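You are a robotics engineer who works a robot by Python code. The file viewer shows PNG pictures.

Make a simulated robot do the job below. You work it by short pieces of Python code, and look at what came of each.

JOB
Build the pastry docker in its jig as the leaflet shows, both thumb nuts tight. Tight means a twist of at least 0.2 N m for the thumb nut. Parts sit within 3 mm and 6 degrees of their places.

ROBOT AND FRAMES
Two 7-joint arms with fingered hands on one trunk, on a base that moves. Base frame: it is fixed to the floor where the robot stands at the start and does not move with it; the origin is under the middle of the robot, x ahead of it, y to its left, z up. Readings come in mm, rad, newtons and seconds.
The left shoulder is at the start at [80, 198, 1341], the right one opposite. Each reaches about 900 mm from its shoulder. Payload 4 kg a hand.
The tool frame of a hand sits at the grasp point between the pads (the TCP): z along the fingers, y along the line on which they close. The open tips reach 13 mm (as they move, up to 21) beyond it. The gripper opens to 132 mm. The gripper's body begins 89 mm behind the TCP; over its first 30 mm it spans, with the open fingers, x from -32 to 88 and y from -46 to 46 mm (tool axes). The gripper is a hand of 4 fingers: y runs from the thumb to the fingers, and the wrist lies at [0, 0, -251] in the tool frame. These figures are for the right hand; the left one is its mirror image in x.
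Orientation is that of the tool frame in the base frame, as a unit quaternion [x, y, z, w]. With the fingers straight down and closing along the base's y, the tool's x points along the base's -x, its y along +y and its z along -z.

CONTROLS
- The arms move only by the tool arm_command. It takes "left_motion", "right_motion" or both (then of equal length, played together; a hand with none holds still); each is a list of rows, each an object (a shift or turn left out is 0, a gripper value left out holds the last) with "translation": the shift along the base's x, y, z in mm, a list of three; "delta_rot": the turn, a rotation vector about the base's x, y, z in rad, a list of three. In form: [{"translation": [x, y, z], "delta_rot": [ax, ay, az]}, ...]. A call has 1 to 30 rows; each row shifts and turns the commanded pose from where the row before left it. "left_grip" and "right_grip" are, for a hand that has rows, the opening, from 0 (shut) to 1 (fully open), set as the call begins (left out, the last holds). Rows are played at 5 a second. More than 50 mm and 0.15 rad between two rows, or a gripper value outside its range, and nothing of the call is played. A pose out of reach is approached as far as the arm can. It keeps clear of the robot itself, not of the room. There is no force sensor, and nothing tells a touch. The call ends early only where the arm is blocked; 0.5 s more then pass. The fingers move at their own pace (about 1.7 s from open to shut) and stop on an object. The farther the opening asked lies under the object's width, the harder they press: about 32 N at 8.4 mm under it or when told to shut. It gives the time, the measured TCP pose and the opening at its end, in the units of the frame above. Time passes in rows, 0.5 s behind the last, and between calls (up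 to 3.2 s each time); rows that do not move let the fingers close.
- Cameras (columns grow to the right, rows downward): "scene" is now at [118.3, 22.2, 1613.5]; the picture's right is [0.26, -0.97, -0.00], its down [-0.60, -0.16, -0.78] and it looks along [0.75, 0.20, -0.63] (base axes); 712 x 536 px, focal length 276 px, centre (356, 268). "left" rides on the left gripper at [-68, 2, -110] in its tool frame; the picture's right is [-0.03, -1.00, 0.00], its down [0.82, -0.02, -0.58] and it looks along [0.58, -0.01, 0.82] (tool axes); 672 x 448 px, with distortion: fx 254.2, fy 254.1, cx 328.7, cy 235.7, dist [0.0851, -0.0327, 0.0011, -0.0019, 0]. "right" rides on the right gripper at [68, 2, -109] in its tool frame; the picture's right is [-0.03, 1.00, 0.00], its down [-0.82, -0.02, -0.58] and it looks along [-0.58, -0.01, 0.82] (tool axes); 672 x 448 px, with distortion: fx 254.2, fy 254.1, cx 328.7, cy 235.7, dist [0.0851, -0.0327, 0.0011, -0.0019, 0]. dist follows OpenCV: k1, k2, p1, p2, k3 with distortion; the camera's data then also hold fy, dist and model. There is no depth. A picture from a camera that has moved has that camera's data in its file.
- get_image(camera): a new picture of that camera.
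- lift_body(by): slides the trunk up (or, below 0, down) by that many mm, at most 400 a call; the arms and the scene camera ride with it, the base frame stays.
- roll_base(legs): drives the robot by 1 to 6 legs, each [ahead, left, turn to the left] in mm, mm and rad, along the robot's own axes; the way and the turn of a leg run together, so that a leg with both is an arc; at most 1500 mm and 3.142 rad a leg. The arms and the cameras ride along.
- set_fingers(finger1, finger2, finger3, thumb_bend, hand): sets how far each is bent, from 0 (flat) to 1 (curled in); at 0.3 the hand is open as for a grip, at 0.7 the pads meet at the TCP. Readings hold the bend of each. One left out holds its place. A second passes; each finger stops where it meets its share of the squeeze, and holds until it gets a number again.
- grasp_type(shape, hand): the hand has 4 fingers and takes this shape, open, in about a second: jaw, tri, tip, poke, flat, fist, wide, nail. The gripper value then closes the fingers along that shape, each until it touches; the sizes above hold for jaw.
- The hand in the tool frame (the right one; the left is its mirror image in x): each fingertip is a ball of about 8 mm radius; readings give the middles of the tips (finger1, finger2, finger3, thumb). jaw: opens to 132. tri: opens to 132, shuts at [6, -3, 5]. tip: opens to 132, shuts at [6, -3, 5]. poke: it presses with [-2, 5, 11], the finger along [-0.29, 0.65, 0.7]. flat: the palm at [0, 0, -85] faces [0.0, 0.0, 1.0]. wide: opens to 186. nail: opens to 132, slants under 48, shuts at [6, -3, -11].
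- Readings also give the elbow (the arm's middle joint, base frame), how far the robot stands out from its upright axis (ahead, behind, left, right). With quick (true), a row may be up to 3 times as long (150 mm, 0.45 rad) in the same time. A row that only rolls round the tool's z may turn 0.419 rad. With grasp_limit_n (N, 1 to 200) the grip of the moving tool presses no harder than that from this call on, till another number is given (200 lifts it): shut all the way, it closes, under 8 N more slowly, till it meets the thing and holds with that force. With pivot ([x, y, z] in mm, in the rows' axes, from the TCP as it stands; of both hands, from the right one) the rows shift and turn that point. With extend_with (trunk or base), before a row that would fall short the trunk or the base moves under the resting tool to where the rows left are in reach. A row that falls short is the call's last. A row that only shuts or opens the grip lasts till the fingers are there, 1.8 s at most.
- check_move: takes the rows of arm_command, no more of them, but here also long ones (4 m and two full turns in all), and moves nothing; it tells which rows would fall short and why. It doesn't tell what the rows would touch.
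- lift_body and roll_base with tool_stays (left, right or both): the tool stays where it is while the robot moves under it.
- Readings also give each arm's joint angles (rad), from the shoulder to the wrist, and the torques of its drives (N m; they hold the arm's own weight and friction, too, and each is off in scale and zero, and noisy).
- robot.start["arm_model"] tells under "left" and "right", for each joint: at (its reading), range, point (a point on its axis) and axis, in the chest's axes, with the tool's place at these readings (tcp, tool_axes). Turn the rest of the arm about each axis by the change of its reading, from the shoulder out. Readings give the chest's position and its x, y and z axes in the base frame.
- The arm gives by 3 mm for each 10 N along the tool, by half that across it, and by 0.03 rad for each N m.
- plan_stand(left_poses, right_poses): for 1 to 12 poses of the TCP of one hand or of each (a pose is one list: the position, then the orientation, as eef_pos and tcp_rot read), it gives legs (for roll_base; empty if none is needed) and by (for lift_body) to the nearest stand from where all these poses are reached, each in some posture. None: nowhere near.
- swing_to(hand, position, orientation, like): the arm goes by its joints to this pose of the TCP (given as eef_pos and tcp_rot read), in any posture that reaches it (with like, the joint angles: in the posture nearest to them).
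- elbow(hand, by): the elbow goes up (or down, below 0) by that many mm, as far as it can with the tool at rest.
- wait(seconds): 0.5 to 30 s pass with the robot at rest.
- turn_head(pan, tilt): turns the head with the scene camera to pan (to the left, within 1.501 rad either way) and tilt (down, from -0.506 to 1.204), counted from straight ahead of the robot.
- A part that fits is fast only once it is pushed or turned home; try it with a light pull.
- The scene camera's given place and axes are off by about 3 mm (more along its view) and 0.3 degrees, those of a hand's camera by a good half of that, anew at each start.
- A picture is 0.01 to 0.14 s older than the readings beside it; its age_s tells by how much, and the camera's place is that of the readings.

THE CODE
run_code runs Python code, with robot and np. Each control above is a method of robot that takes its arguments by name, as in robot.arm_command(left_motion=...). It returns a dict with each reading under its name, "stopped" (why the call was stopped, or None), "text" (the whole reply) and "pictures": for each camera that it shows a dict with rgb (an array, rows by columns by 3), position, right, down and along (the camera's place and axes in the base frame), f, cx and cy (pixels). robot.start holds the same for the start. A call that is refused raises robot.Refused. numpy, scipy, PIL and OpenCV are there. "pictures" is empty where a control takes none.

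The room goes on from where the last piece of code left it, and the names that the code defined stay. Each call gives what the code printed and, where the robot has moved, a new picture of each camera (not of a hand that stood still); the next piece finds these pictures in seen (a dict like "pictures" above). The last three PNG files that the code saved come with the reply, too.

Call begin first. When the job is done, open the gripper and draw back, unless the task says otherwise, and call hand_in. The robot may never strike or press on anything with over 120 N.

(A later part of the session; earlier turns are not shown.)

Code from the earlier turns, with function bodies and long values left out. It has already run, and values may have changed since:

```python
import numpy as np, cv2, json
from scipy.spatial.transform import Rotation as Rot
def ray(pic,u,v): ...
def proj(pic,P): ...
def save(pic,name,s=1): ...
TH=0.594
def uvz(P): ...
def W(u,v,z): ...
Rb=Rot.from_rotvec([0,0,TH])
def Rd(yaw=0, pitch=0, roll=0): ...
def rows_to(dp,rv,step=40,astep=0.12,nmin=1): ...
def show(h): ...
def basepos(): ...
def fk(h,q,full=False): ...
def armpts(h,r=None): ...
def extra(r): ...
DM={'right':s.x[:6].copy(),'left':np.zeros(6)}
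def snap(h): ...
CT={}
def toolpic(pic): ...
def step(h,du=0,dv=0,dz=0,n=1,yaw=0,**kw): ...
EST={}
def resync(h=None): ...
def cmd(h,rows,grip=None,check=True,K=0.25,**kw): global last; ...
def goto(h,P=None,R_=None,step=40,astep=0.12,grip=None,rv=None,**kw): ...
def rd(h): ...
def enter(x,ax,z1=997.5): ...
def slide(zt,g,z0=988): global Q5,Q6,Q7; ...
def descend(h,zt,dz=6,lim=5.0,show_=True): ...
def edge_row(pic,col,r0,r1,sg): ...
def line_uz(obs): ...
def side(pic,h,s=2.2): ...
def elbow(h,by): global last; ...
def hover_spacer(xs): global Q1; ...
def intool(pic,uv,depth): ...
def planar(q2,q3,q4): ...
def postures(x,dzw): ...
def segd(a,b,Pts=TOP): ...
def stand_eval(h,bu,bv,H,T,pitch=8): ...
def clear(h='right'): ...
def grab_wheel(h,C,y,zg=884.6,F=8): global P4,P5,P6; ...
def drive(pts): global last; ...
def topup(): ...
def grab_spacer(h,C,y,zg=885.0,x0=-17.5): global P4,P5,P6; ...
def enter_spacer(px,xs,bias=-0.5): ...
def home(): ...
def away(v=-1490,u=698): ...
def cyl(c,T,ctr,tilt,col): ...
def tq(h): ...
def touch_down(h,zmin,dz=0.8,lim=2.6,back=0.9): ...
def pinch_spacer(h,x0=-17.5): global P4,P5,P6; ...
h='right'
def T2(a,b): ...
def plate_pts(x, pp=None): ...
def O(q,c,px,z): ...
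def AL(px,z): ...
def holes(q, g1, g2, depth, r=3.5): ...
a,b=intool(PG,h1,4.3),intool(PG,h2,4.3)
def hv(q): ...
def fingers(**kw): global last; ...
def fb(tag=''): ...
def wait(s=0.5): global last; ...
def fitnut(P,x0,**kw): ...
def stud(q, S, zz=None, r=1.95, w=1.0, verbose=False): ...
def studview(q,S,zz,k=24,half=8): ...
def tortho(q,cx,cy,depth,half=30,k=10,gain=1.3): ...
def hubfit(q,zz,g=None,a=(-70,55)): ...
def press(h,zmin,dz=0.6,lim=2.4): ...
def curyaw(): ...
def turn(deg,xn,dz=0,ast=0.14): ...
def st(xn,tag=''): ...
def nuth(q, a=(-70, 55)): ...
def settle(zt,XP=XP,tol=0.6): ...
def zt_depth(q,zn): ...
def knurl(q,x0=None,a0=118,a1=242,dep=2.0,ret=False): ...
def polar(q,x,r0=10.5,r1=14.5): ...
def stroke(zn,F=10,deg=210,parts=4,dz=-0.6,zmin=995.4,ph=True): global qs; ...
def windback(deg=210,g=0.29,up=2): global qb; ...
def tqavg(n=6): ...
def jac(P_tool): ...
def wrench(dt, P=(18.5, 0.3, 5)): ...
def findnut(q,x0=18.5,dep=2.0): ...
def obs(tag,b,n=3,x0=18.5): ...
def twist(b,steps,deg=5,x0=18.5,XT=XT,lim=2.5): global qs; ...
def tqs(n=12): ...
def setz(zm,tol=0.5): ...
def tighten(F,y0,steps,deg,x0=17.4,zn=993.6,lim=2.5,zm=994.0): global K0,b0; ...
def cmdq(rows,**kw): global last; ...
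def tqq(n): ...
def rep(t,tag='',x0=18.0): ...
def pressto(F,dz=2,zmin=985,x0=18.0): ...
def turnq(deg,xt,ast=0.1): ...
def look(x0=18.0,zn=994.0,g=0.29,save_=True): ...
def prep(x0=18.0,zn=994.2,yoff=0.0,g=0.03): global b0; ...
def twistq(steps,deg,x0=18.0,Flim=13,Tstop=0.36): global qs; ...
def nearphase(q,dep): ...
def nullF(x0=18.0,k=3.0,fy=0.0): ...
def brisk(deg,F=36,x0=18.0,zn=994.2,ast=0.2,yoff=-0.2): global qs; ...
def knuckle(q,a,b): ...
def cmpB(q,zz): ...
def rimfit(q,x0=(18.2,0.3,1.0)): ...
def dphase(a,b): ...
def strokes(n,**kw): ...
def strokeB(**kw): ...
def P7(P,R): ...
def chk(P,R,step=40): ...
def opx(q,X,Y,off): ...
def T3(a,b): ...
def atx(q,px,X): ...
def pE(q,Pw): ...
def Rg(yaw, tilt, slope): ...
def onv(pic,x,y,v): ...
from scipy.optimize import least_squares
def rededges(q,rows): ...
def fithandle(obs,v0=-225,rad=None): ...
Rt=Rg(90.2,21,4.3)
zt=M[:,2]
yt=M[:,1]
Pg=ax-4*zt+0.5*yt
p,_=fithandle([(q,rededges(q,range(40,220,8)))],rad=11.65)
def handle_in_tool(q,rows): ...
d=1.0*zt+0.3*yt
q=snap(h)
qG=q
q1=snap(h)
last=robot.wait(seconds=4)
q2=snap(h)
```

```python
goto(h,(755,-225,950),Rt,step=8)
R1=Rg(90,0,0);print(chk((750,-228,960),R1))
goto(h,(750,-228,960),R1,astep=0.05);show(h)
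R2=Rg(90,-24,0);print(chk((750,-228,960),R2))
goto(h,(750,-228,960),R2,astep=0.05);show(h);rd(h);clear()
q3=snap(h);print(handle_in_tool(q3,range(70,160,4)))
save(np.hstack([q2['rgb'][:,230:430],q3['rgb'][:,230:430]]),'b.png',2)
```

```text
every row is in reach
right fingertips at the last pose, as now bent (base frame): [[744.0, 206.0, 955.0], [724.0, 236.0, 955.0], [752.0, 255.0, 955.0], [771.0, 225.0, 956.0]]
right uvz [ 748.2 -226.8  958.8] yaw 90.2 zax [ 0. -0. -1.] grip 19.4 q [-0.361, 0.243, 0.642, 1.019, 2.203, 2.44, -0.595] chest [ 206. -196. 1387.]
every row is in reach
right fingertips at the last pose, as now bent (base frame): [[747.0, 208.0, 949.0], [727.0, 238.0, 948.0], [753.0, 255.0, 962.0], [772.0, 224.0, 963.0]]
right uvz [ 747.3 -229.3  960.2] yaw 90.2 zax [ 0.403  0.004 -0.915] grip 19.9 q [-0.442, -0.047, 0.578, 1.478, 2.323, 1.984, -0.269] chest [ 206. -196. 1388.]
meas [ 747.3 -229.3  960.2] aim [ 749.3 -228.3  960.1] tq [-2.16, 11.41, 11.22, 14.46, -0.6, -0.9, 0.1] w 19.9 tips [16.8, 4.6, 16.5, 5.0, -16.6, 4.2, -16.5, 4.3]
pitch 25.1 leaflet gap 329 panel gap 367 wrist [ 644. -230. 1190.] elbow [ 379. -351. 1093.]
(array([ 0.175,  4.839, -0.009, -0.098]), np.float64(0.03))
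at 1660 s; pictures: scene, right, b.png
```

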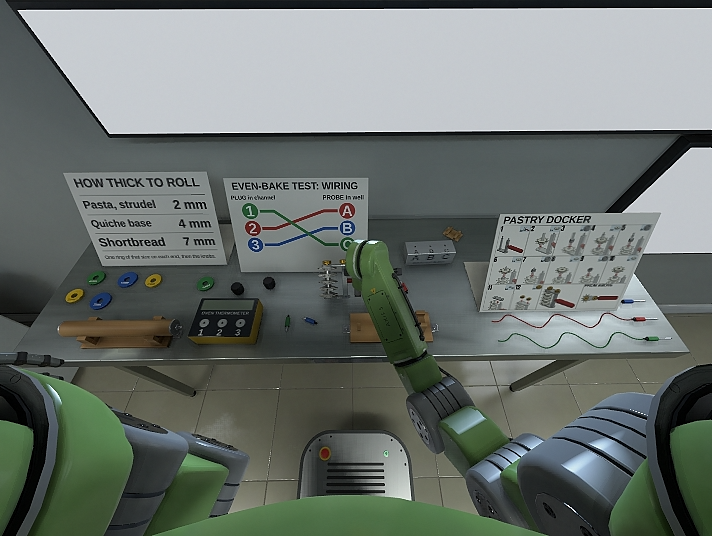

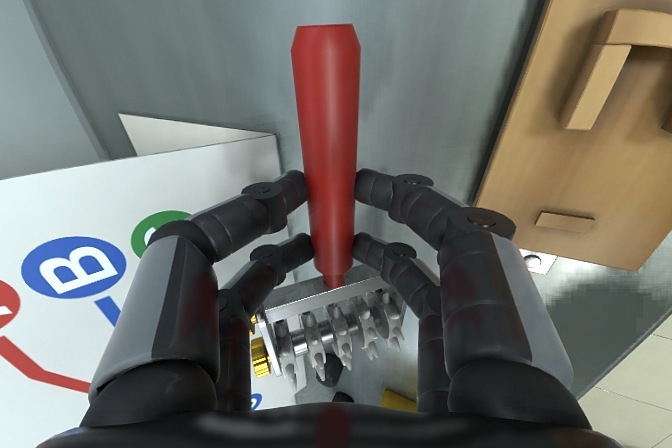

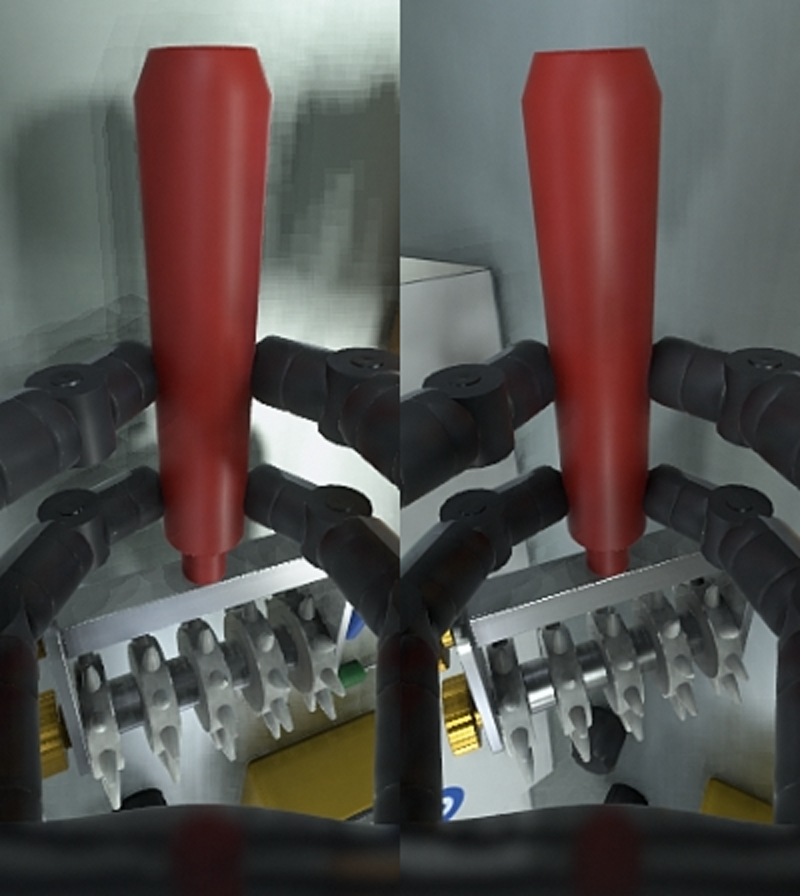

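```python
q4=snap(h);print(handle_in_tool(q4,range(70,160,4)))
save(np.hstack([q3['rgb'][:,230:430],q4['rgb'][:,230:430]]),'b.png',2)
for t in [-45,-57,-69]:
    print(t,chk((750,-228,960),Rg(90,t,0)))
print(last['t'])
```

```text
(array([ 0.161,  4.893, -0.009, -0.099]), np.float64(0.03))
-45 every row is in reach
right fingertips at the last pose, as now bent (base frame): [[751.0, 211.0, 945.0], [732.0, 241.0, 944.0], [751.0, 254.0, 967.0], [771.0, 224.0, 968.0]]
-57 every row is in reach
right fingertips at the last pose, as now bent (base frame): [[754.0, 212.0, 943.0], [735.0, 243.0, 942.0], [750.0, 253.0, 970.0], [769.0, 223.0, 971.0]]
-69 every row is in reach
right fingertips at the last pose, as now bent (base frame): [[757.0, 215.0, 942.0], [738.0, 245.0, 942.0], [748.0, 252.0, 973.0], [767.0, 221.0, 973.0]]
1660.0
at 1660 s; pictures: scene, b.png
```

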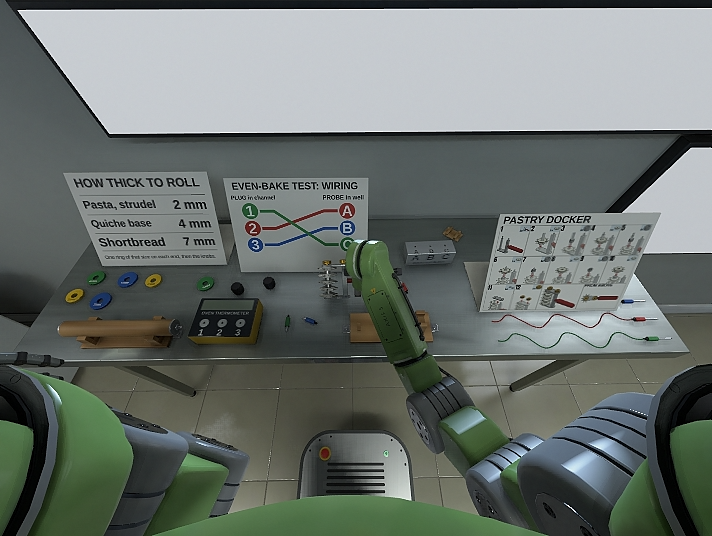

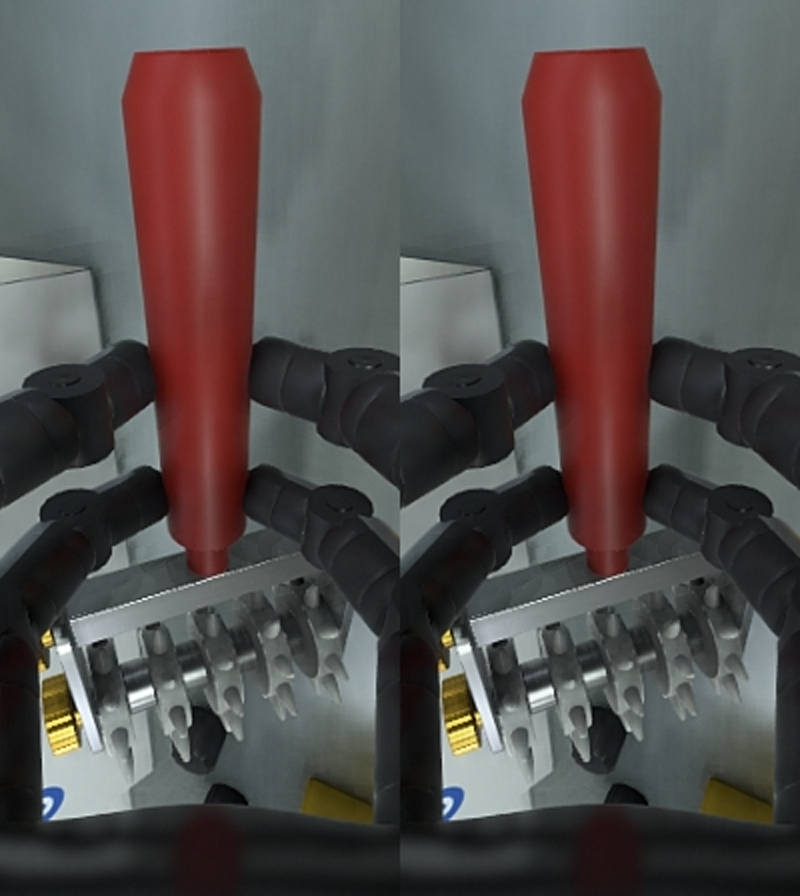

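```python
ims=[]
for t in [-45,-69]:
    goto(h,(752,-228,958),Rg(90,t,0),astep=0.06);show(h);rd(h);clear()
    q=snap(h);print(handle_in_tool(q,range(70,160,4)));ims.append(q['rgb'][:,230:430])
save(np.hstack(ims),'b.png',2)
```

```text
right uvz [ 751.6 -227.   957.6] yaw 90.2 zax [ 0.707 -0.001 -0.707] grip 19.6 q [-0.538, -0.215, 0.435, 1.691, 2.339, 1.445, 0.106] chest [ 206. -196. 1388.]
meas [ 751.6 -227.   957.6] aim [ 751.9 -227.8  957.9] tq [-1.29, 8.13, 9.74, 15.83, -1.02, -1.41, 0.04] w 19.6 tips [16.8, 4.6, 16.5, 5.0, -14.3, 4.8, -16.5, 4.3]
pitch 19.4 leaflet gap 359 panel gap 445 wrist [ 573. -227. 1135.] elbow [ 312. -377. 1067.]
(array([ 0.207,  5.382, -0.02 , -0.104]), np.float64(0.04))
right uvz [ 751.4 -225.6  957.2] yaw 89.9 zax [ 0.934  0.    -0.358] grip 19.6 q [-0.639, -0.276, 0.222, 1.712, 1.991, 0.887, 0.782] chest [ 205. -196. 1388.]
meas [ 751.4 -225.6  957.2] aim [ 751.9 -227.4  957.8] tq [-1.16, 7.1, 9.47, 16.87, -1.64, -1.27, 0.21] w 19.6 tips [15.8, 3.5, 16.5, 5.0, -14.3, 4.8, -17.0, 3.9]
pitch 5.0 leaflet gap 395 panel gap 521 wrist [ 516. -225. 1046.] elbow [ 266. -405. 1056.]
(array([-0.17 ,  8.978, -0.024, -0.131]), np.float64(0.08))
at 1664 s; pictures: scene, right, b.png
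```

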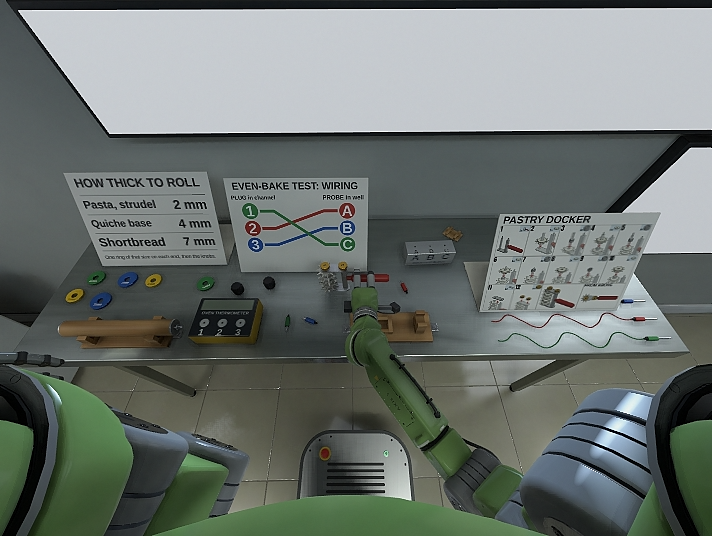

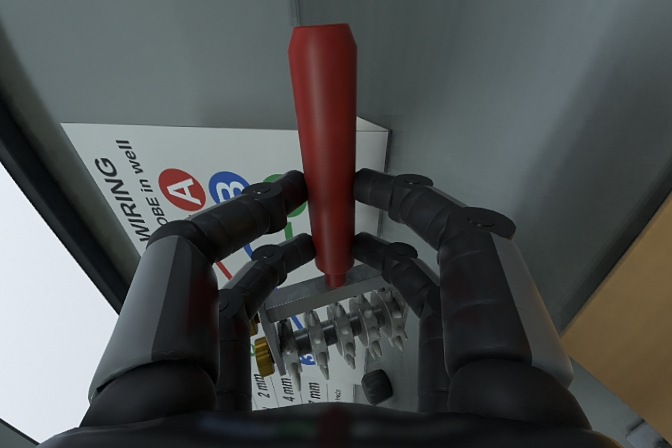

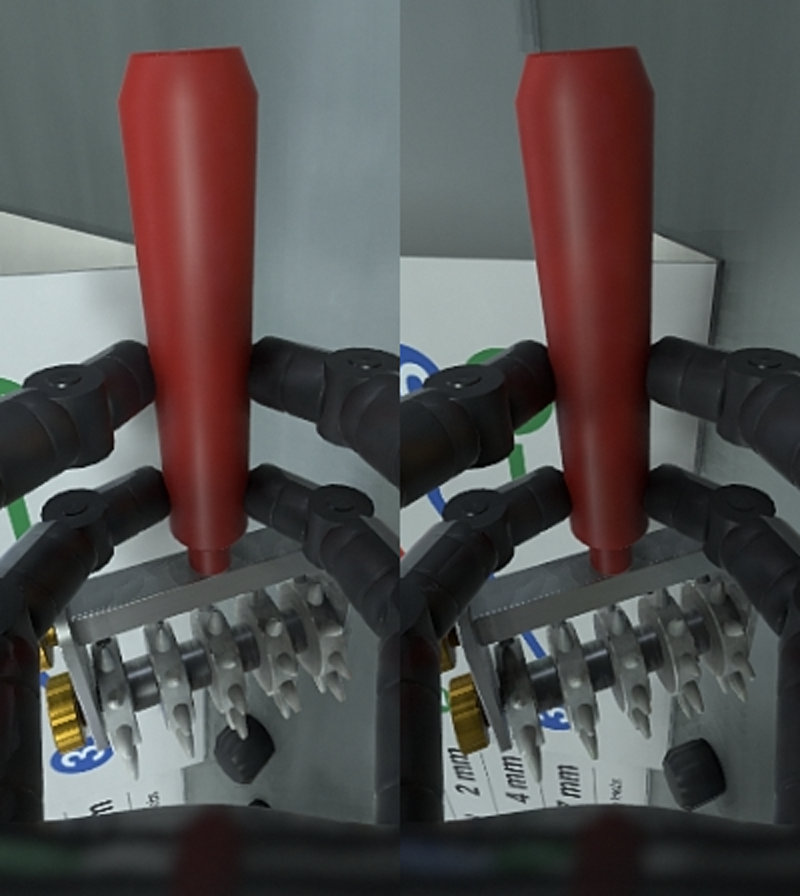

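```python
qU=snap(h)
def dmodel():
    # docker axes: c (+u in jig), a (toward wheels,+v), b (up); origin post centre on handle axis
    L=[];s=7.6
    for sc in (-s,s):
        for sa in (-s,s): L.append(np.array([[sc,sa,-46],[sc,sa,46]]))
    th=np.radians(np.linspace(180,360,19))
    for b in (-50,-46,46,50):
        L.append(np.vstack([[[-14.1,64,b]],np.c_[14.1*np.cos(th),14.1*np.sin(th),b+0*th],[[14.1,64,b],[-14.1,64,b]]]))
    t=np.radians(np.linspace(0,360,37))
    for a0,dz in ((50,0),(0,1.5)):
        for b in (53.5,61.7): L.append(np.c_[12.5*np.cos(t),a0+12.5*np.sin(t),b+dz+0*t])
    for a,r in ((-7.6,6.7),(-22,6.7),(-25,11.65),(-60,11.65),(-100,11.65),(-130,11.65)):
        L.append(np.c_[r*np.cos(t),a+0*t,r*np.sin(t)])
    L.append(np.array([[0,50,-50],[0,50,60]]))
    return L
Rnom=Rg(90,-69,0).inv()*Rb   # docker axes in the tool frame, nominal
def dpose(p): return np.array(p[:3]),Rot.from_rotvec(np.radians(p[3:]))*Rnom
def doverlay(q,p,box,s=5,gain=2.0,L=None):
    T=toolpic(q);t,Rr=dpose(p);x0,x1,y0,y1=box
    im=np.clip(255*(q['rgb'][y0:y1,x0:x1]/255.*gain)**0.8,0,255).astype(np.uint8)
    im=cv2.resize(im,None,fx=s,fy=s,interpolation=cv2.INTER_CUBIC);raw=im.copy()
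    for l in (L or dmodel()):
        ll=np.vstack([np.linspace(l[i],l[i+1],6) for i in range(len(l)-1)])
        m=proj(T,t+Rr.apply(ll));m=((m-[x0,y0]+0.5)*s-0.5)
        cv2.polylines(im,[np.round(m*8).astype(np.int32)],False,(0,255,255),1,cv2.LINE_AA,3)
    return im,raw
p0=[-54,0,10.5,0,5.9,0]
im,raw=doverlay(qU,p0,(235,425,240,400),s=7);save(im,'a.png');save(raw,'b.png')
print(Rnom.as_matrix().round(2))
```

```text
[[-0.   -1.    0.  ]
 [-0.36  0.   -0.93]
 [ 0.93 -0.   -0.36]]
at 1664 s; pictures: a.png, b.png
```

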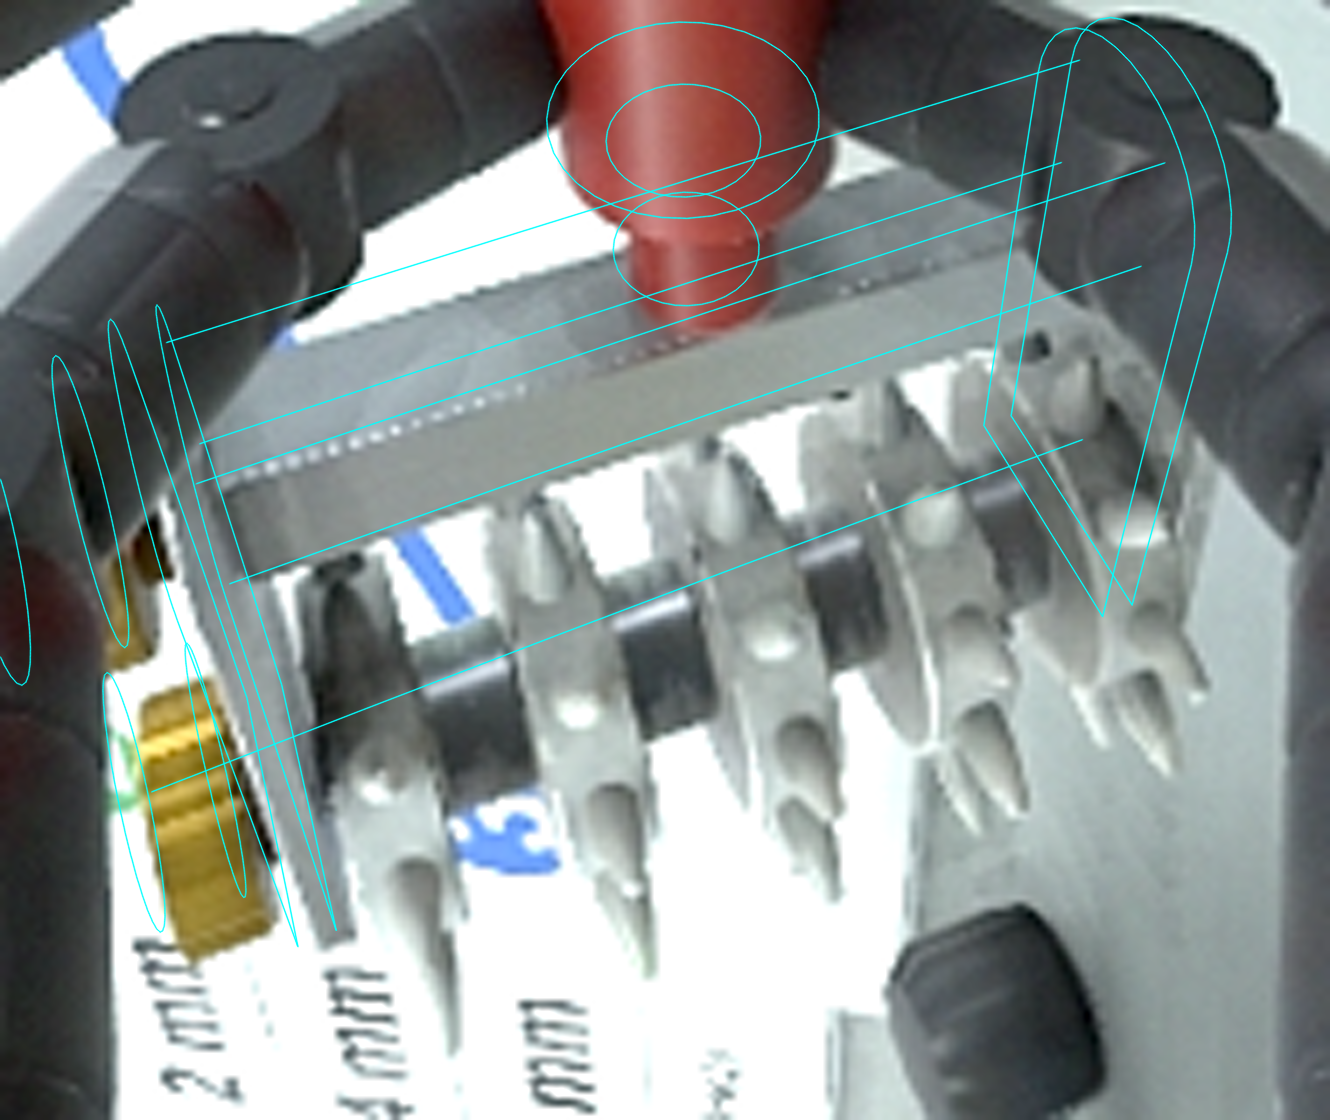

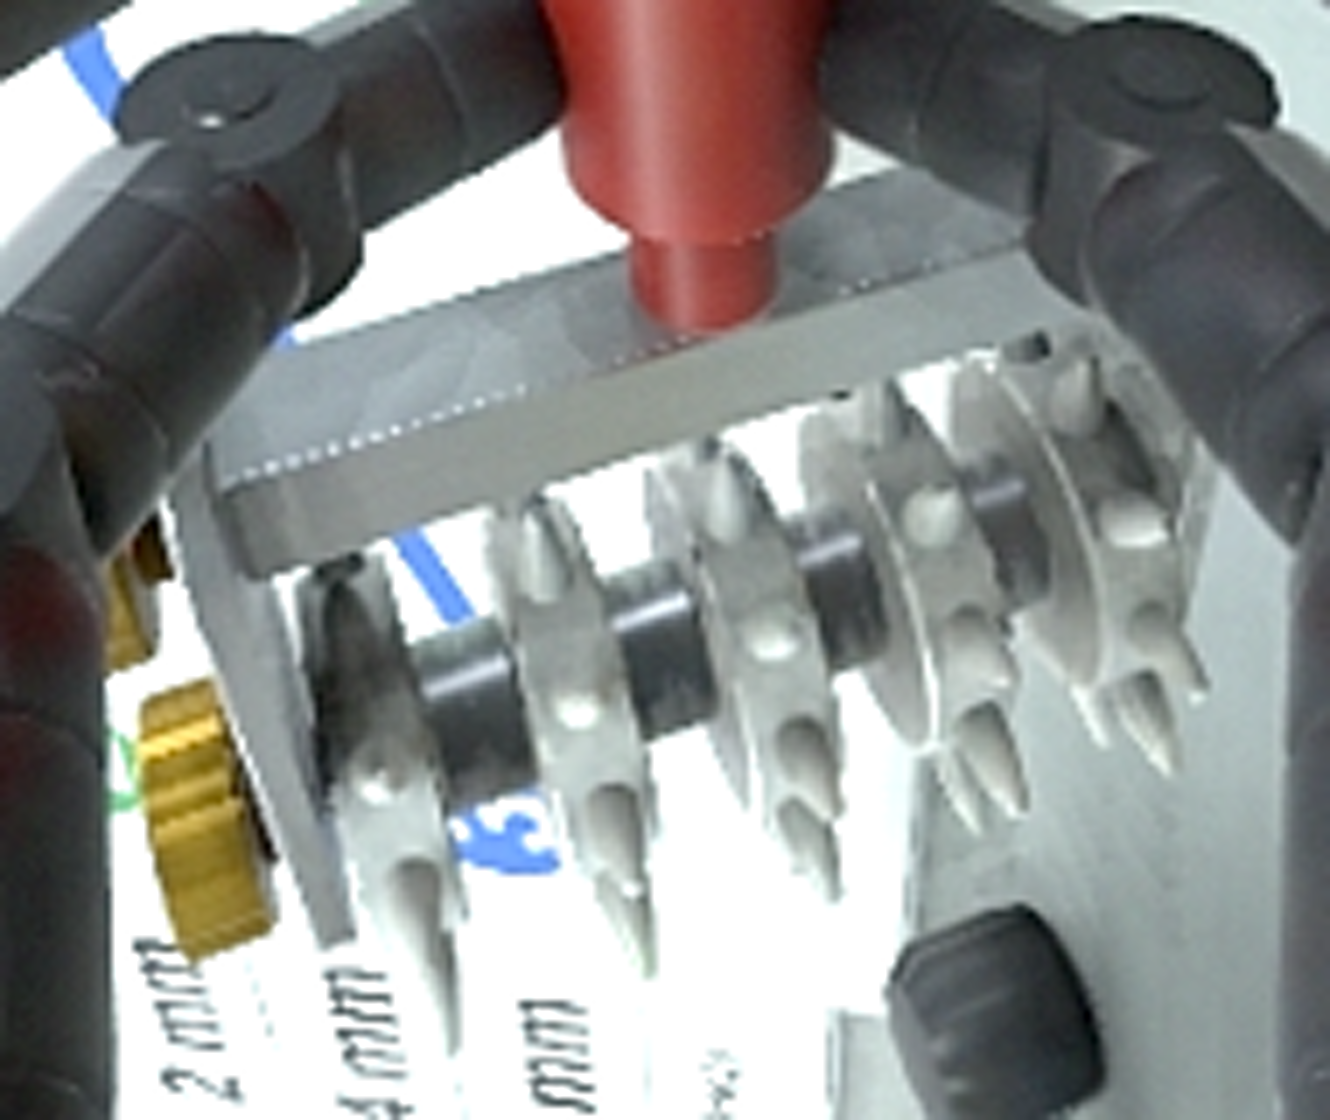

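```python
def rededges2(q,rows):
    im=q['rgb'].astype(float)+3;red=im[...,0]/im.sum(-1);out=[]
    R_=im[...,0]-0.5*(im[...,1]+im[...,2])
    for r in rows:
        xs=np.where(red[r,250:420]>0.47)[0]+250
        if len(xs)<10: continue
        a,b=xs[0],xs[-1];g=im[r,:,1]+im[r,:,2]
        for e,sg in ((a,1),(b,-1)):
            inn=g[e+2*sg];outv=g[e-3*sg]
            if abs(outv-inn)<15: continue
            w=np.array([(g[e+k*sg]-inn)/(outv-inn) for k in range(-2,2)]).clip(0,1.0)
            out.append((e-2.5*sg+sg*w.sum(),r))
    return out
def px(pts,o=(235,240),s=7): return [((x+.5)/s-.5+o[0],(y+.5)/s-.5+o[1]) for x,y in pts]
def fitdock(q,lines,points,hpts,p0,s=7.6,rad=11.65,prior=None):
    T=toolpic(q)
    def rays(pts): 
        r=[ray(T,x,y) for x,y in pts];return np.array([a for a,b in r]),np.array([b for a,b in r])
    LR=[(np.array(c,float),np.array(a,float),rays(pts),r0) for c,a,pts,r0 in lines]
    HR=rays(hpts)
    def f(p):
        t,Rr=dpose(p);out=[]
        for c,a,(O,D),r0 in LR+[(np.zeros(3),np.array([0,1.,0]),HR,rad)]:
            n=np.cross(D,Rr.apply(a));n/=np.linalg.norm(n,axis=1)[:,None]
            d=((O-(t+Rr.apply(c)))*n).sum(1);out+=list(np.abs(d)-r0 if r0 else d)
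        for P,uv in points: out+=list((proj(T,t+Rr.apply(P))-uv)*0.6)
        return np.array(out)
    r=least_squares(f,p0,loss='soft_l1',f_scale=0.4);return r.x,r.fun
s=7.6
lines=[((s,-s,0),(0,0,1),px([(300,346),(620,250),(900,170)]),0),((-s,-s,0),(0,0,1),px([(235,480),(520,390),(940,262)]),0),((-s,s,0),(0,0,1),px([(290,572),(600,464),(965,352)]),0)]
points=[((-s,-s,46),px([(218,488)])[0]),((-s,s,46),px([(252,582)])[0])]
hp=rededges2(qU,range(60,165,6))
p1,res=fitdock(qU,lines,points,hp,p0);print(p1.round(2),res.round(1))
im,raw=doverlay(qU,p1,(235,425,240,400),s=7);save(im,'a.png')
im,raw=doverlay(qU,p1,(235,425,10,260),s=4);save(im,'b.png')
```

```text
[-58.2    1.63  11.99  -2.93   5.97  -1.28] [-2.4 -2.2 -2.3  0.2  0.3  0.4 -0.1  0.6  0.3 -0.1 -0.2 -0.  -0.3  0.  -0.2  0.  -0.2 -0.  -0.1 -0.  -0.1  0.  -0.1  0.  -0.   0.  -0.   0.   0.1 -0.1  0.2
 -0.   0.2  0.1  0.2  0.1  0.2  0.1  0.2  0.   0.2  0.   0.3  0.   0.2  0.1 -0.1  0.2  0.1]
at 1664 s; pictures: a.png, b.png
```

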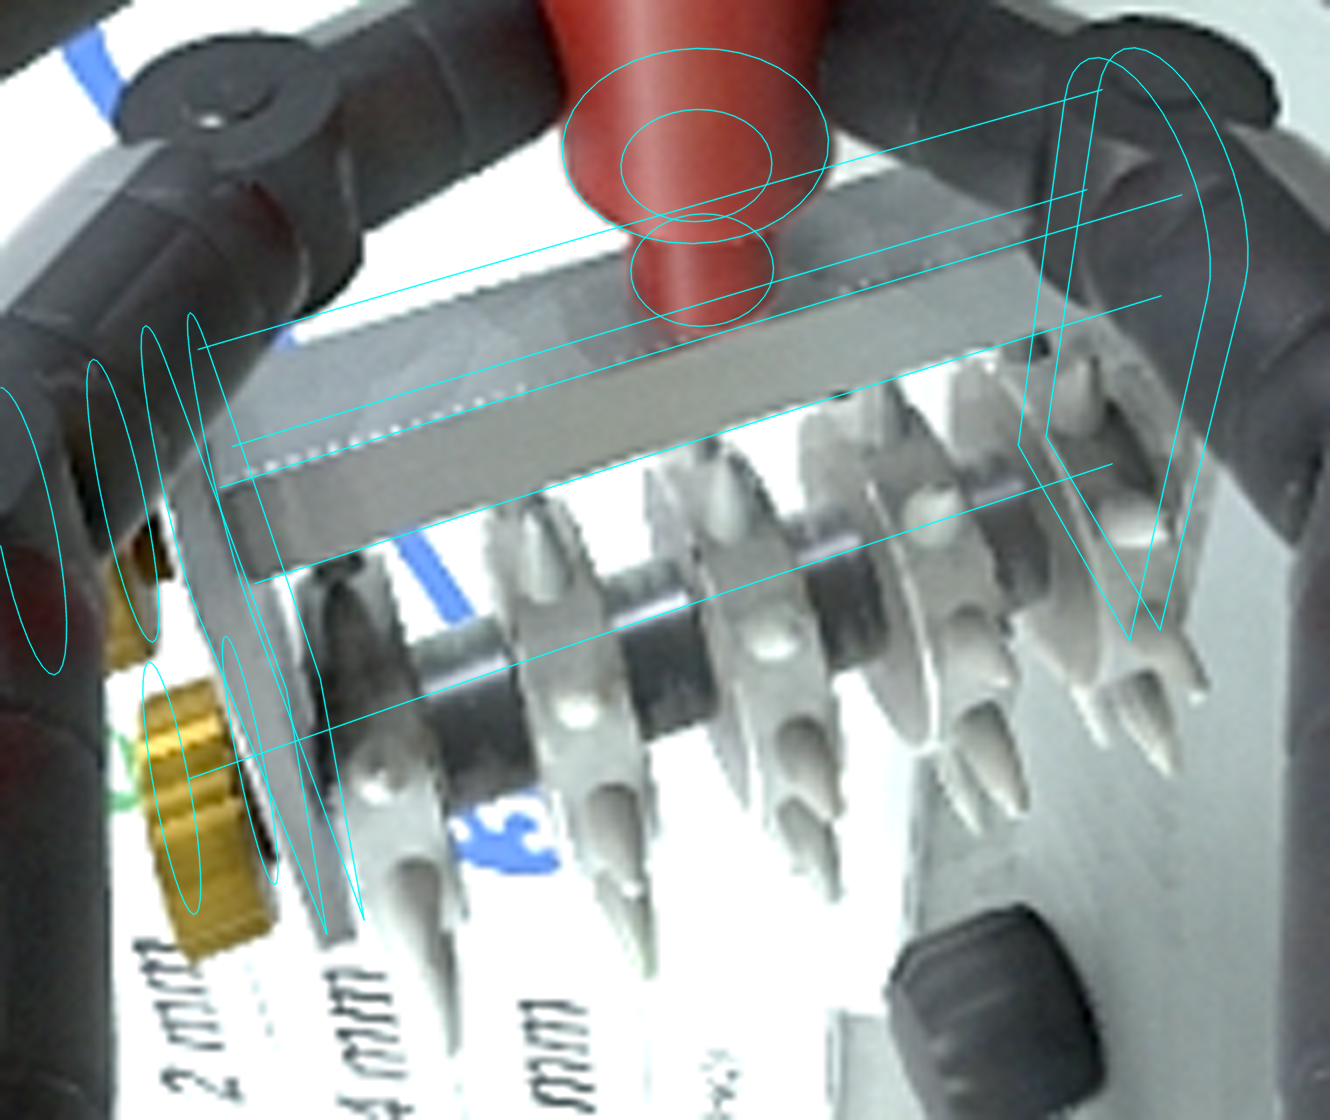

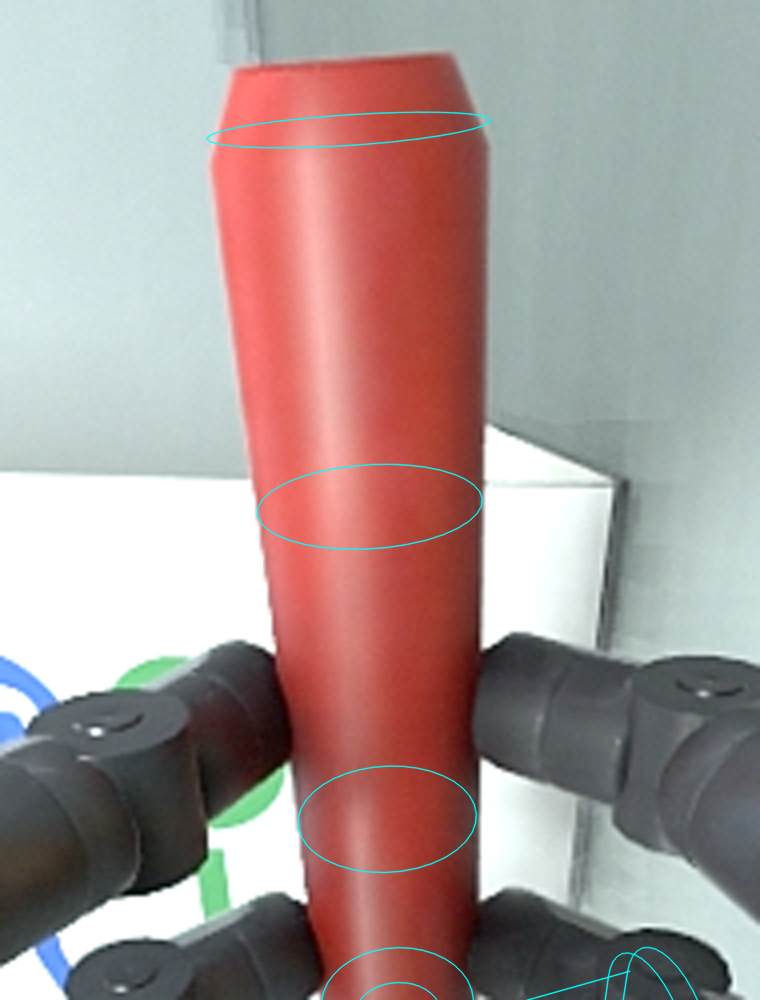

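```python
print(armpts('right').round(0));print(armpts('left').round(0));print(DM['left'],CT['left'][0])
last=robot.roll_base(legs=[[-160,0,0]],tool_stays='right');print(last['stopped'],extra(last))
last=robot.wait(seconds=0.5);resync();b=basepos();print(b[0],b[1],np.degrees(b[2]-TH))
show(h);show('left');clear()
q=snap(h);save(np.hstack([qU['rgb'][:,230:430],q['rgb'][:,230:430]]),'b.png',2)
```

```text
[[ 278. -394. 1489.]
 [ 278. -394. 1389.]
 [ 241. -421. 1227.]
 [ 264. -406. 1058.]
 [ 345. -347. 1030.]
 [ 513. -226. 1049.]
 [ 578. -226. 1024.]
 [ 748. -227.  960.]]
[[ 284.    1. 1489.]
 [ 284.    1. 1389.]
 [ 282.   -5. 1221.]
 [ 333.  156. 1252.]
 [ 364.  255. 1261.]
 [ 421.  433. 1350.]
 [ 421.  433. 1280.]
 [ 421.  433. 1099.]]
Traceback (most recent call last):
  File "code218", line 1, in <module>
    print(armpts('right').round(0));print(armpts('left').round(0));print(DM['left'],CT['left'][0])
                                                                                    ~~^^^^^^^^
KeyError: 'left'
at 1664 s; pictures: none, as the robot has not moved
```

```python
print(DM.keys(),CT.keys())
last=robot.roll_base(legs=[[-130,0,0]],tool_stays='right');print(last['stopped'],extra(last))
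last=robot.wait(seconds=0.5);resync();b=basepos();print(b[0],b[1],np.degrees(b[2]-TH))
show(h);show('left');clear()
q=snap(h);save(np.hstack([qU['rgb'][:,230:430],q['rgb'][:,230:430]]),'b.png',2)
```

```text
dict_keys(['right', 'left']) dict_keys(['right'])
None {}
72.64894202005028 -197.24687886850674 -0.7448451336700709
right uvz [ 750.2 -224.6  957.1] yaw 90.1 zax [ 0.934  0.002 -0.358] grip 19.6 q [-0.445, 0.077, 0.199, 1.346, 2.189, 0.689, 0.672] chest [  76. -195. 1388.]
left uvz [ 292.8  435.7 1096.3] yaw -151.2 zax [-0.002  0.    -1.   ] grip 131.8 q [1.279, -0.038, 1.58, 0.476, 1.157, -2.707, -1.18] chest [  76. -195. 1388.]
pitch 2.9 leaflet gap 396 panel gap 522 wrist [ 515. -225. 1047.] elbow [ 236. -354. 1068.]
at 1668 s; pictures: scene, left, b.png
```

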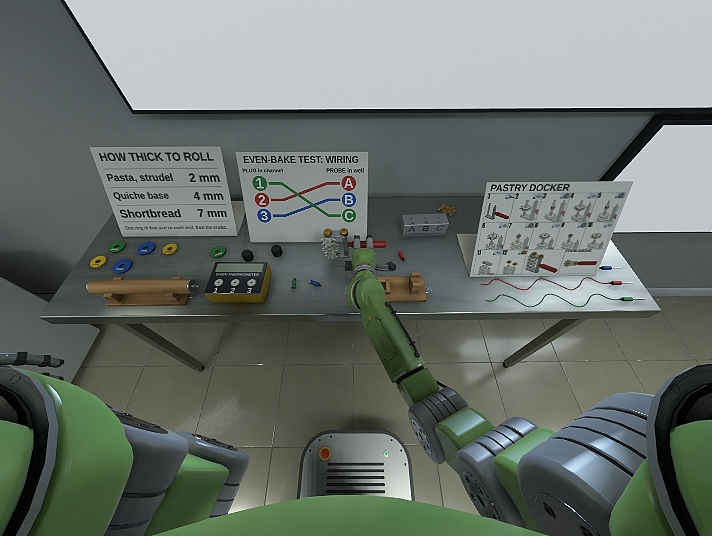

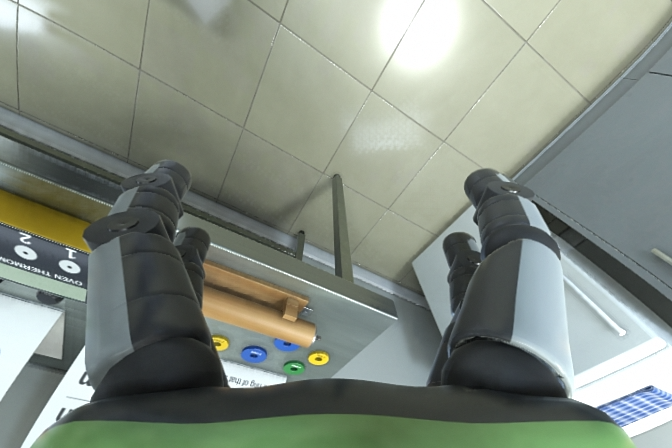

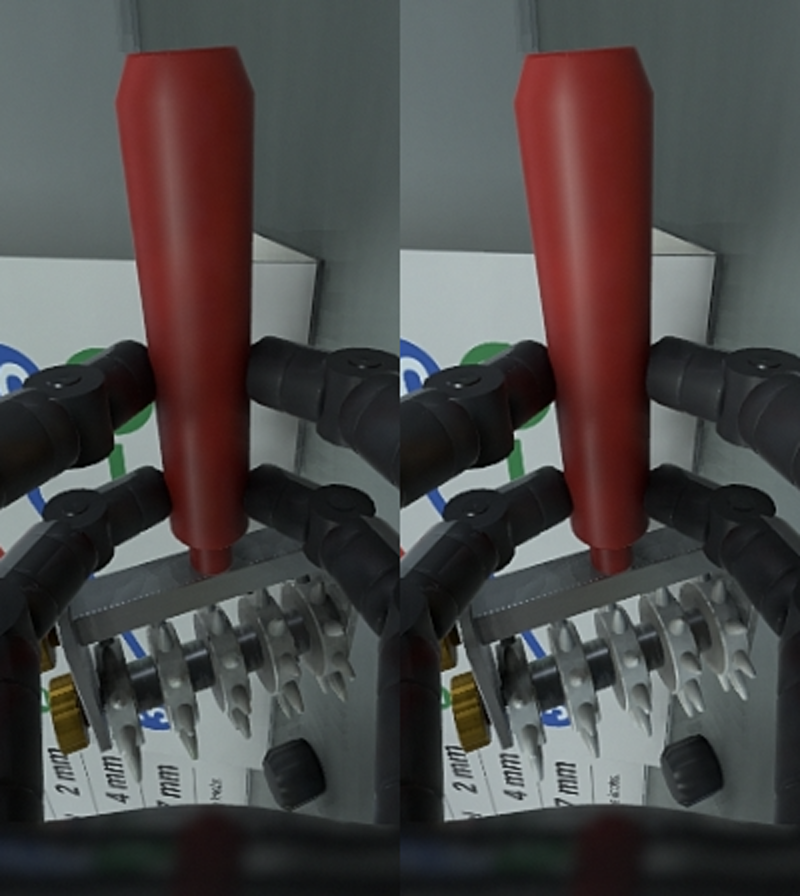

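```python
am=robot.start['arm_model']
print([j['range'] for j in am['left']['joints']] if 'joints' in am['left'] else am['left'].keys())
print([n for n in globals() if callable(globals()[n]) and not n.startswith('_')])
def chkL(P,R,step=40):
    p0,r0=EST['left'];rows=rows_to(W(*P)-p0,(R*r0.inv()).as_rotvec(),step,0.12)
    return len(rows),robot.check_move(left_motion=rows[:30])['text']
RL=Rd(90,0,-35);print((Rb.inv()*RL).as_matrix().round(2))
print(chkL((480,150,1100),Rd(90,0,0)))
print(chkL((600,-60,1060),RL))
```

```text
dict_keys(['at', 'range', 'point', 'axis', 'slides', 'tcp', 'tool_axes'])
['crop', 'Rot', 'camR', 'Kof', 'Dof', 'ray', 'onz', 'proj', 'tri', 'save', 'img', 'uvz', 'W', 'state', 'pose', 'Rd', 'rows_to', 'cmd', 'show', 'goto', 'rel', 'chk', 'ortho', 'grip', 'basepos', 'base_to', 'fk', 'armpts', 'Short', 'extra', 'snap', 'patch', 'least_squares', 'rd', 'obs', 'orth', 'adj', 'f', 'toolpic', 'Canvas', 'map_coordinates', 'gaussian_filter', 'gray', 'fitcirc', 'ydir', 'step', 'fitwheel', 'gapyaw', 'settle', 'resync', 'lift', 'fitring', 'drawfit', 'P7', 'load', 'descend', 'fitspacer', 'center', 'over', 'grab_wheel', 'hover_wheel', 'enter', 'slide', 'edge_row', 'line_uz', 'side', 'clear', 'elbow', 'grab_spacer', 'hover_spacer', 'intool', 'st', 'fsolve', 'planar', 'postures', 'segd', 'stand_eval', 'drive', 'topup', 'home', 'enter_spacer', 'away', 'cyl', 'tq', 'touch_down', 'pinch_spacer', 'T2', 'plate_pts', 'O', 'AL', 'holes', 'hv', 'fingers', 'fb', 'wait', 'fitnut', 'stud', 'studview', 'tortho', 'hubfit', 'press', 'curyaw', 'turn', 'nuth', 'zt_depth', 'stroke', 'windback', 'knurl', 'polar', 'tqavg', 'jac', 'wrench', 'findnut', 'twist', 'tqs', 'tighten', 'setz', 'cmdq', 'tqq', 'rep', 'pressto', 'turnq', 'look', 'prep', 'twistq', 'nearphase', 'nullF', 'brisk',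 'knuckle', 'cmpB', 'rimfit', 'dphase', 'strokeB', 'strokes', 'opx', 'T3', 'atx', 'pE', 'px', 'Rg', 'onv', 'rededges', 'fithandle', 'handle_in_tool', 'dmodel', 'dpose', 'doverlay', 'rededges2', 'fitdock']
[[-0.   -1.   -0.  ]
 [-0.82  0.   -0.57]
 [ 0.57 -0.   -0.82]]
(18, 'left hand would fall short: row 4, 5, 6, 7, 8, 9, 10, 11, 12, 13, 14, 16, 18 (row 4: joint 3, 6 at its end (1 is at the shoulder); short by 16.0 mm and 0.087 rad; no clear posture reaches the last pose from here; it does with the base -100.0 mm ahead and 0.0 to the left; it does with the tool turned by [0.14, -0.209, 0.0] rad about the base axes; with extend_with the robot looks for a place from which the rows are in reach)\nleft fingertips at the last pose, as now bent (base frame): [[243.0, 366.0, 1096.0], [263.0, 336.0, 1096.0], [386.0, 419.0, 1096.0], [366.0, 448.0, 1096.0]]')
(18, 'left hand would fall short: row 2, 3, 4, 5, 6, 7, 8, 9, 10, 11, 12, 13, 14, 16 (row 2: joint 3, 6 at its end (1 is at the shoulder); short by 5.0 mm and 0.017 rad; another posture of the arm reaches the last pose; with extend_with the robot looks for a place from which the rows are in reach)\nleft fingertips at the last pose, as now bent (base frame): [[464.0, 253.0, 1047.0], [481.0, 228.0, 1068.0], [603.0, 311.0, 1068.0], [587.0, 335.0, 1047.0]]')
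at 1668 s; pictures: scene
```

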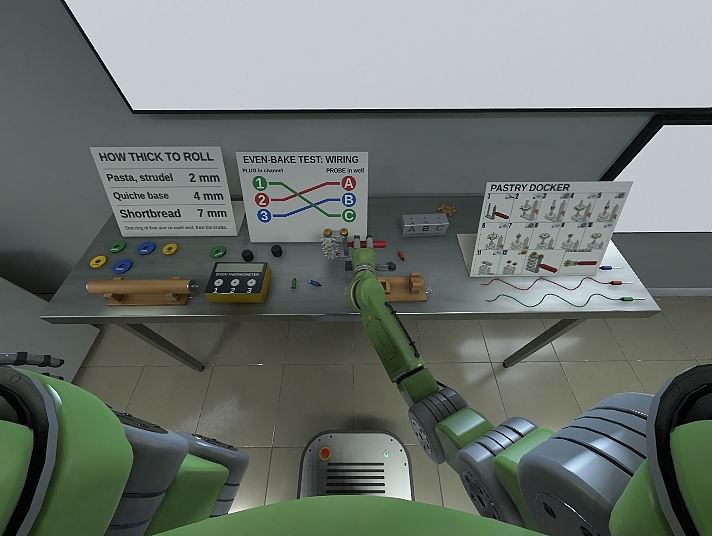

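```python
print(am['left']['range']); print(am['right']['range']); print(np.array(am['left']['axis']).round(2),np.array(am['right']['axis']).round(2))
def iks(hh,P,R,n=40,seed=0):
    rng=np.random.default_rng(seed);rg=np.array(am[hh]['range']);C=np.array(last['chest axes']).T;c=np.array(last['chest position'])
    Pt=C.T@(W(*P)-c);Rtg=Rot.from_matrix(C.T)*R;out=[]
    def f(q):
        t,Rt_=fk(hh,q)[:2];Rt_=Rt_ if isinstance(Rt_,Rot) else Rot.from_matrix(Rt_)
        return np.r_[(t-Pt)/100,(Rt_*Rtg.inv()).as_rotvec()]
    for i in range(n):
        q0=rg[:,0]+(rg[:,1]-rg[:,0])*rng.uniform(0.1,0.9,7)
        r=least_squares(f,q0,bounds=(rg[:,0],rg[:,1]),max_nfev=60)
        if r.cost<1e-6:
            m=np.minimum(r.x-rg[:,0],rg[:,1]-r.x).min();pts=np.array([uvz(C@x+c) for x in fk(hh,r.x,True)[2]]);out.append((m,r.x,pts))
    out.sort(key=lambda a:-a[0]);return out
for m,q_,pts in iks('left',(635,-130,940),RL)[:14]: print(round(m,2),q_.round(2),pts[3].round(),pts[5].round())
```

```text
[[-1.8675, 1.8675], [-1.15192, 2.16421], [-0.45379, 1.65806], [0.03491, 2.56563], [-2.86234, 2.86234], [-2.86234, 2.86234], [-3.00197, 3.00197]]
[[-1.8675, 1.8675], [-1.15192, 2.16421], [-0.45379, 1.65806], [0.03491, 2.56563], [-2.86234, 2.86234], [-2.86234, 2.86234], [-3.00197, 3.00197]]
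[[-0.    0.    1.  ]
 [-0.02 -1.    0.  ]
 [-0.02 -1.    0.  ]
 [-0.02 -1.    0.  ]
 [-0.88  0.02 -0.47]
 [-0.83 -0.24  0.49]
 [-0.01 -0.    1.  ]] [[ 0.   -0.   -1.  ]
 [-0.06 -1.   -0.  ]
 [-0.06 -1.   -0.  ]
 [-0.06 -1.   -0.  ]
 [ 0.88 -0.05  0.48]
 [ 0.85  0.18 -0.5 ]
 [ 0.01 -0.   -1.  ]]
0.68 [ 0.04  0.18  0.61  0.95  1.36 -2.14 -2.33] [ 328.    6. 1130.] [ 635.   14. 1146.]
0.64 [ 0.04  0.15  0.71  0.86  1.33 -2.1  -2.36] [ 328.    6. 1138.] [ 635.   14. 1146.]
0.62 [ 0.04  0.37  0.16  1.29  1.43 -2.24 -2.21] [ 331.    6. 1105.] [ 635.   14. 1146.]
0.61 [ 0.04  0.12  0.78  0.79  1.32 -2.07 -2.39] [ 328.    6. 1146.] [ 635.   14. 1146.]
0.58 [ 0.04  0.39  0.13  1.31  1.43 -2.25 -2.21] [ 331.    6. 1104.] [ 635.   14. 1146.]
0.56 [ 0.04  0.39  0.11  1.32  1.44 -2.25 -2.2 ] [ 331.    6. 1103.] [ 635.   14. 1146.]
0.35 [ 0.04  0.05  1.11  0.39  1.23 -1.91 -2.56] [ 331.    6. 1187.] [ 635.   14. 1146.]
at 1668 s; pictures: none, as the robot has not moved
```

```python
sol=iks('left',(620,-60,1050),RL,n=25)
for m,q_,pts in sol[:4]: print(round(m,2),q_.round(2),pts[3].round(),pts[5].round())
qL0=np.array(last['left_joint angles']);qL1=sol[0][1]
C=np.array(last['chest axes']).T;c=np.array(last['chest position'])
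path=[]
for s__ in np.linspace(0,1,25):
    t,Rm=fk('left',qL0+(qL1-qL0)*s__);path.append((C@t+c,Rot.from_matrix(C@Rm)))
print([uvz(p).round().tolist() for p,r in path[::3]])
rowsL=[{'translation':(b[0]-a[0]).tolist(),'delta_rot':(b[1]*a[1].inv()).as_rotvec().tolist()} for a,b in zip(path[:-1],path[1:])]
print(max(np.linalg.norm(r['translation']) for r in rowsL),max(np.linalg.norm(r['delta_rot']) for r in rowsL))
print(robot.check_move(left_motion=rowsL)['text'])
```

```text
0.25 [ 0.19 -0.02  1.4   0.41  1.5  -2.35 -2.28] [ 319.   31. 1224.] [ 620.   84. 1256.]
0.24 [ 0.19  0.07  1.02  0.87  1.75 -2.62 -1.97] [ 328.   32. 1174.] [ 620.   84. 1256.]
0.12 [ 0.19 -0.02  1.54  0.19  1.42 -2.24 -2.4 ] [ 318.   31. 1249.] [ 620.   84. 1256.]
0.02 [ 0.19  0.19  0.71  1.15  2.55  2.84 -1.12] [ 337.   34. 1147.] [ 620.   84. 1256.]
[[289.0, 435.0, 1099.0], [364.0, 404.0, 1088.0], [432.0, 362.0, 1079.0], [492.0, 308.0, 1071.0], [542.0, 245.0, 1064.0], [581.0, 174.0, 1059.0], [607.0, 98.0, 1055.0], [620.0, 19.0, 1052.0], [620.0, -60.0, 1050.0]]
27.16671299865395 0.09345771856366782
every row is in reach
left fingertips at the last pose, as now bent (base frame): [[482.0, 267.0, 1034.0], [499.0, 243.0, 1055.0], [621.0, 325.0, 1055.0], [605.0, 350.0, 1034.0]]
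at 1668 s; pictures: scene
```

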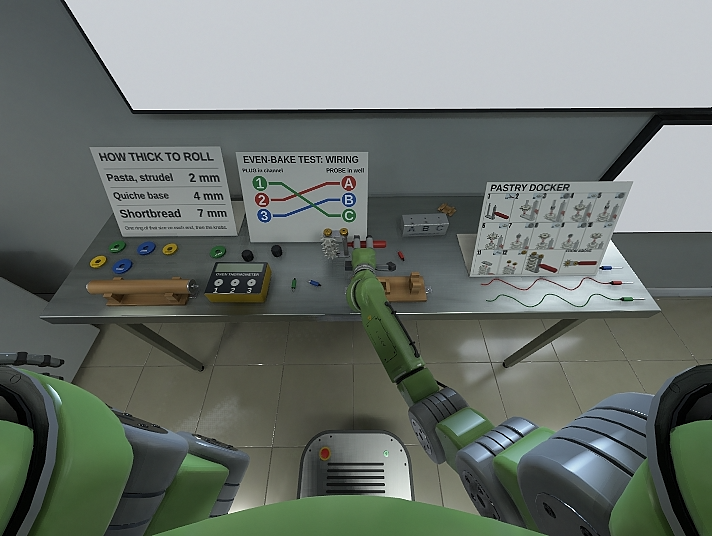

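```python
resync()
cmd('left',rowsL[:21]);show('left');show(h)
resync('left')
print(chkL((640,0,1000),RL))
goto('left',(640,0,1000),RL,step=20,astep=0.08);show('left');show(h)
qL=snap('left');save(qL,'a.png',2)
```

```text
left uvz [ 622.1   19.7 1049.5] yaw 105.5 zax [ 0.067 -0.5   -0.863] grip 131.8 q [0.323, -0.019, 1.304, 0.606, 1.55, -2.51, -2.021] chest [  77. -195. 1389.]
right uvz [ 750.1 -224.9  957.2] yaw 90.0 zax [ 0.934  0.001 -0.357] grip 19.6 q [-0.447, 0.075, 0.199, 1.349, 2.185, 0.693, 0.672] chest [  77. -195. 1389.]
(3, 'every row is in reach\nleft fingertips at the last pose, as now bent (base frame): [[463.0, 327.0, 986.0], [480.0, 302.0, 1007.0], [603.0, 385.0, 1007.0], [586.0, 409.0, 986.0]]')
left uvz [ 640.9   -0.7 1000.7] yaw 89.8 zax [-0.003 -0.577 -0.817] grip 131.8 q [0.3, 0.175, 0.981, 0.593, 1.536, -2.407, -2.365] chest [  77. -195. 1389.]
right uvz [ 749.9 -224.9  957.3] yaw 90.1 zax [ 0.934  0.002 -0.358] grip 19.6 q [-0.447, 0.073, 0.199, 1.351, 2.185, 0.693, 0.672] chest [  77. -195. 1389.]
at 1674 s; pictures: scene, left, a.png
```

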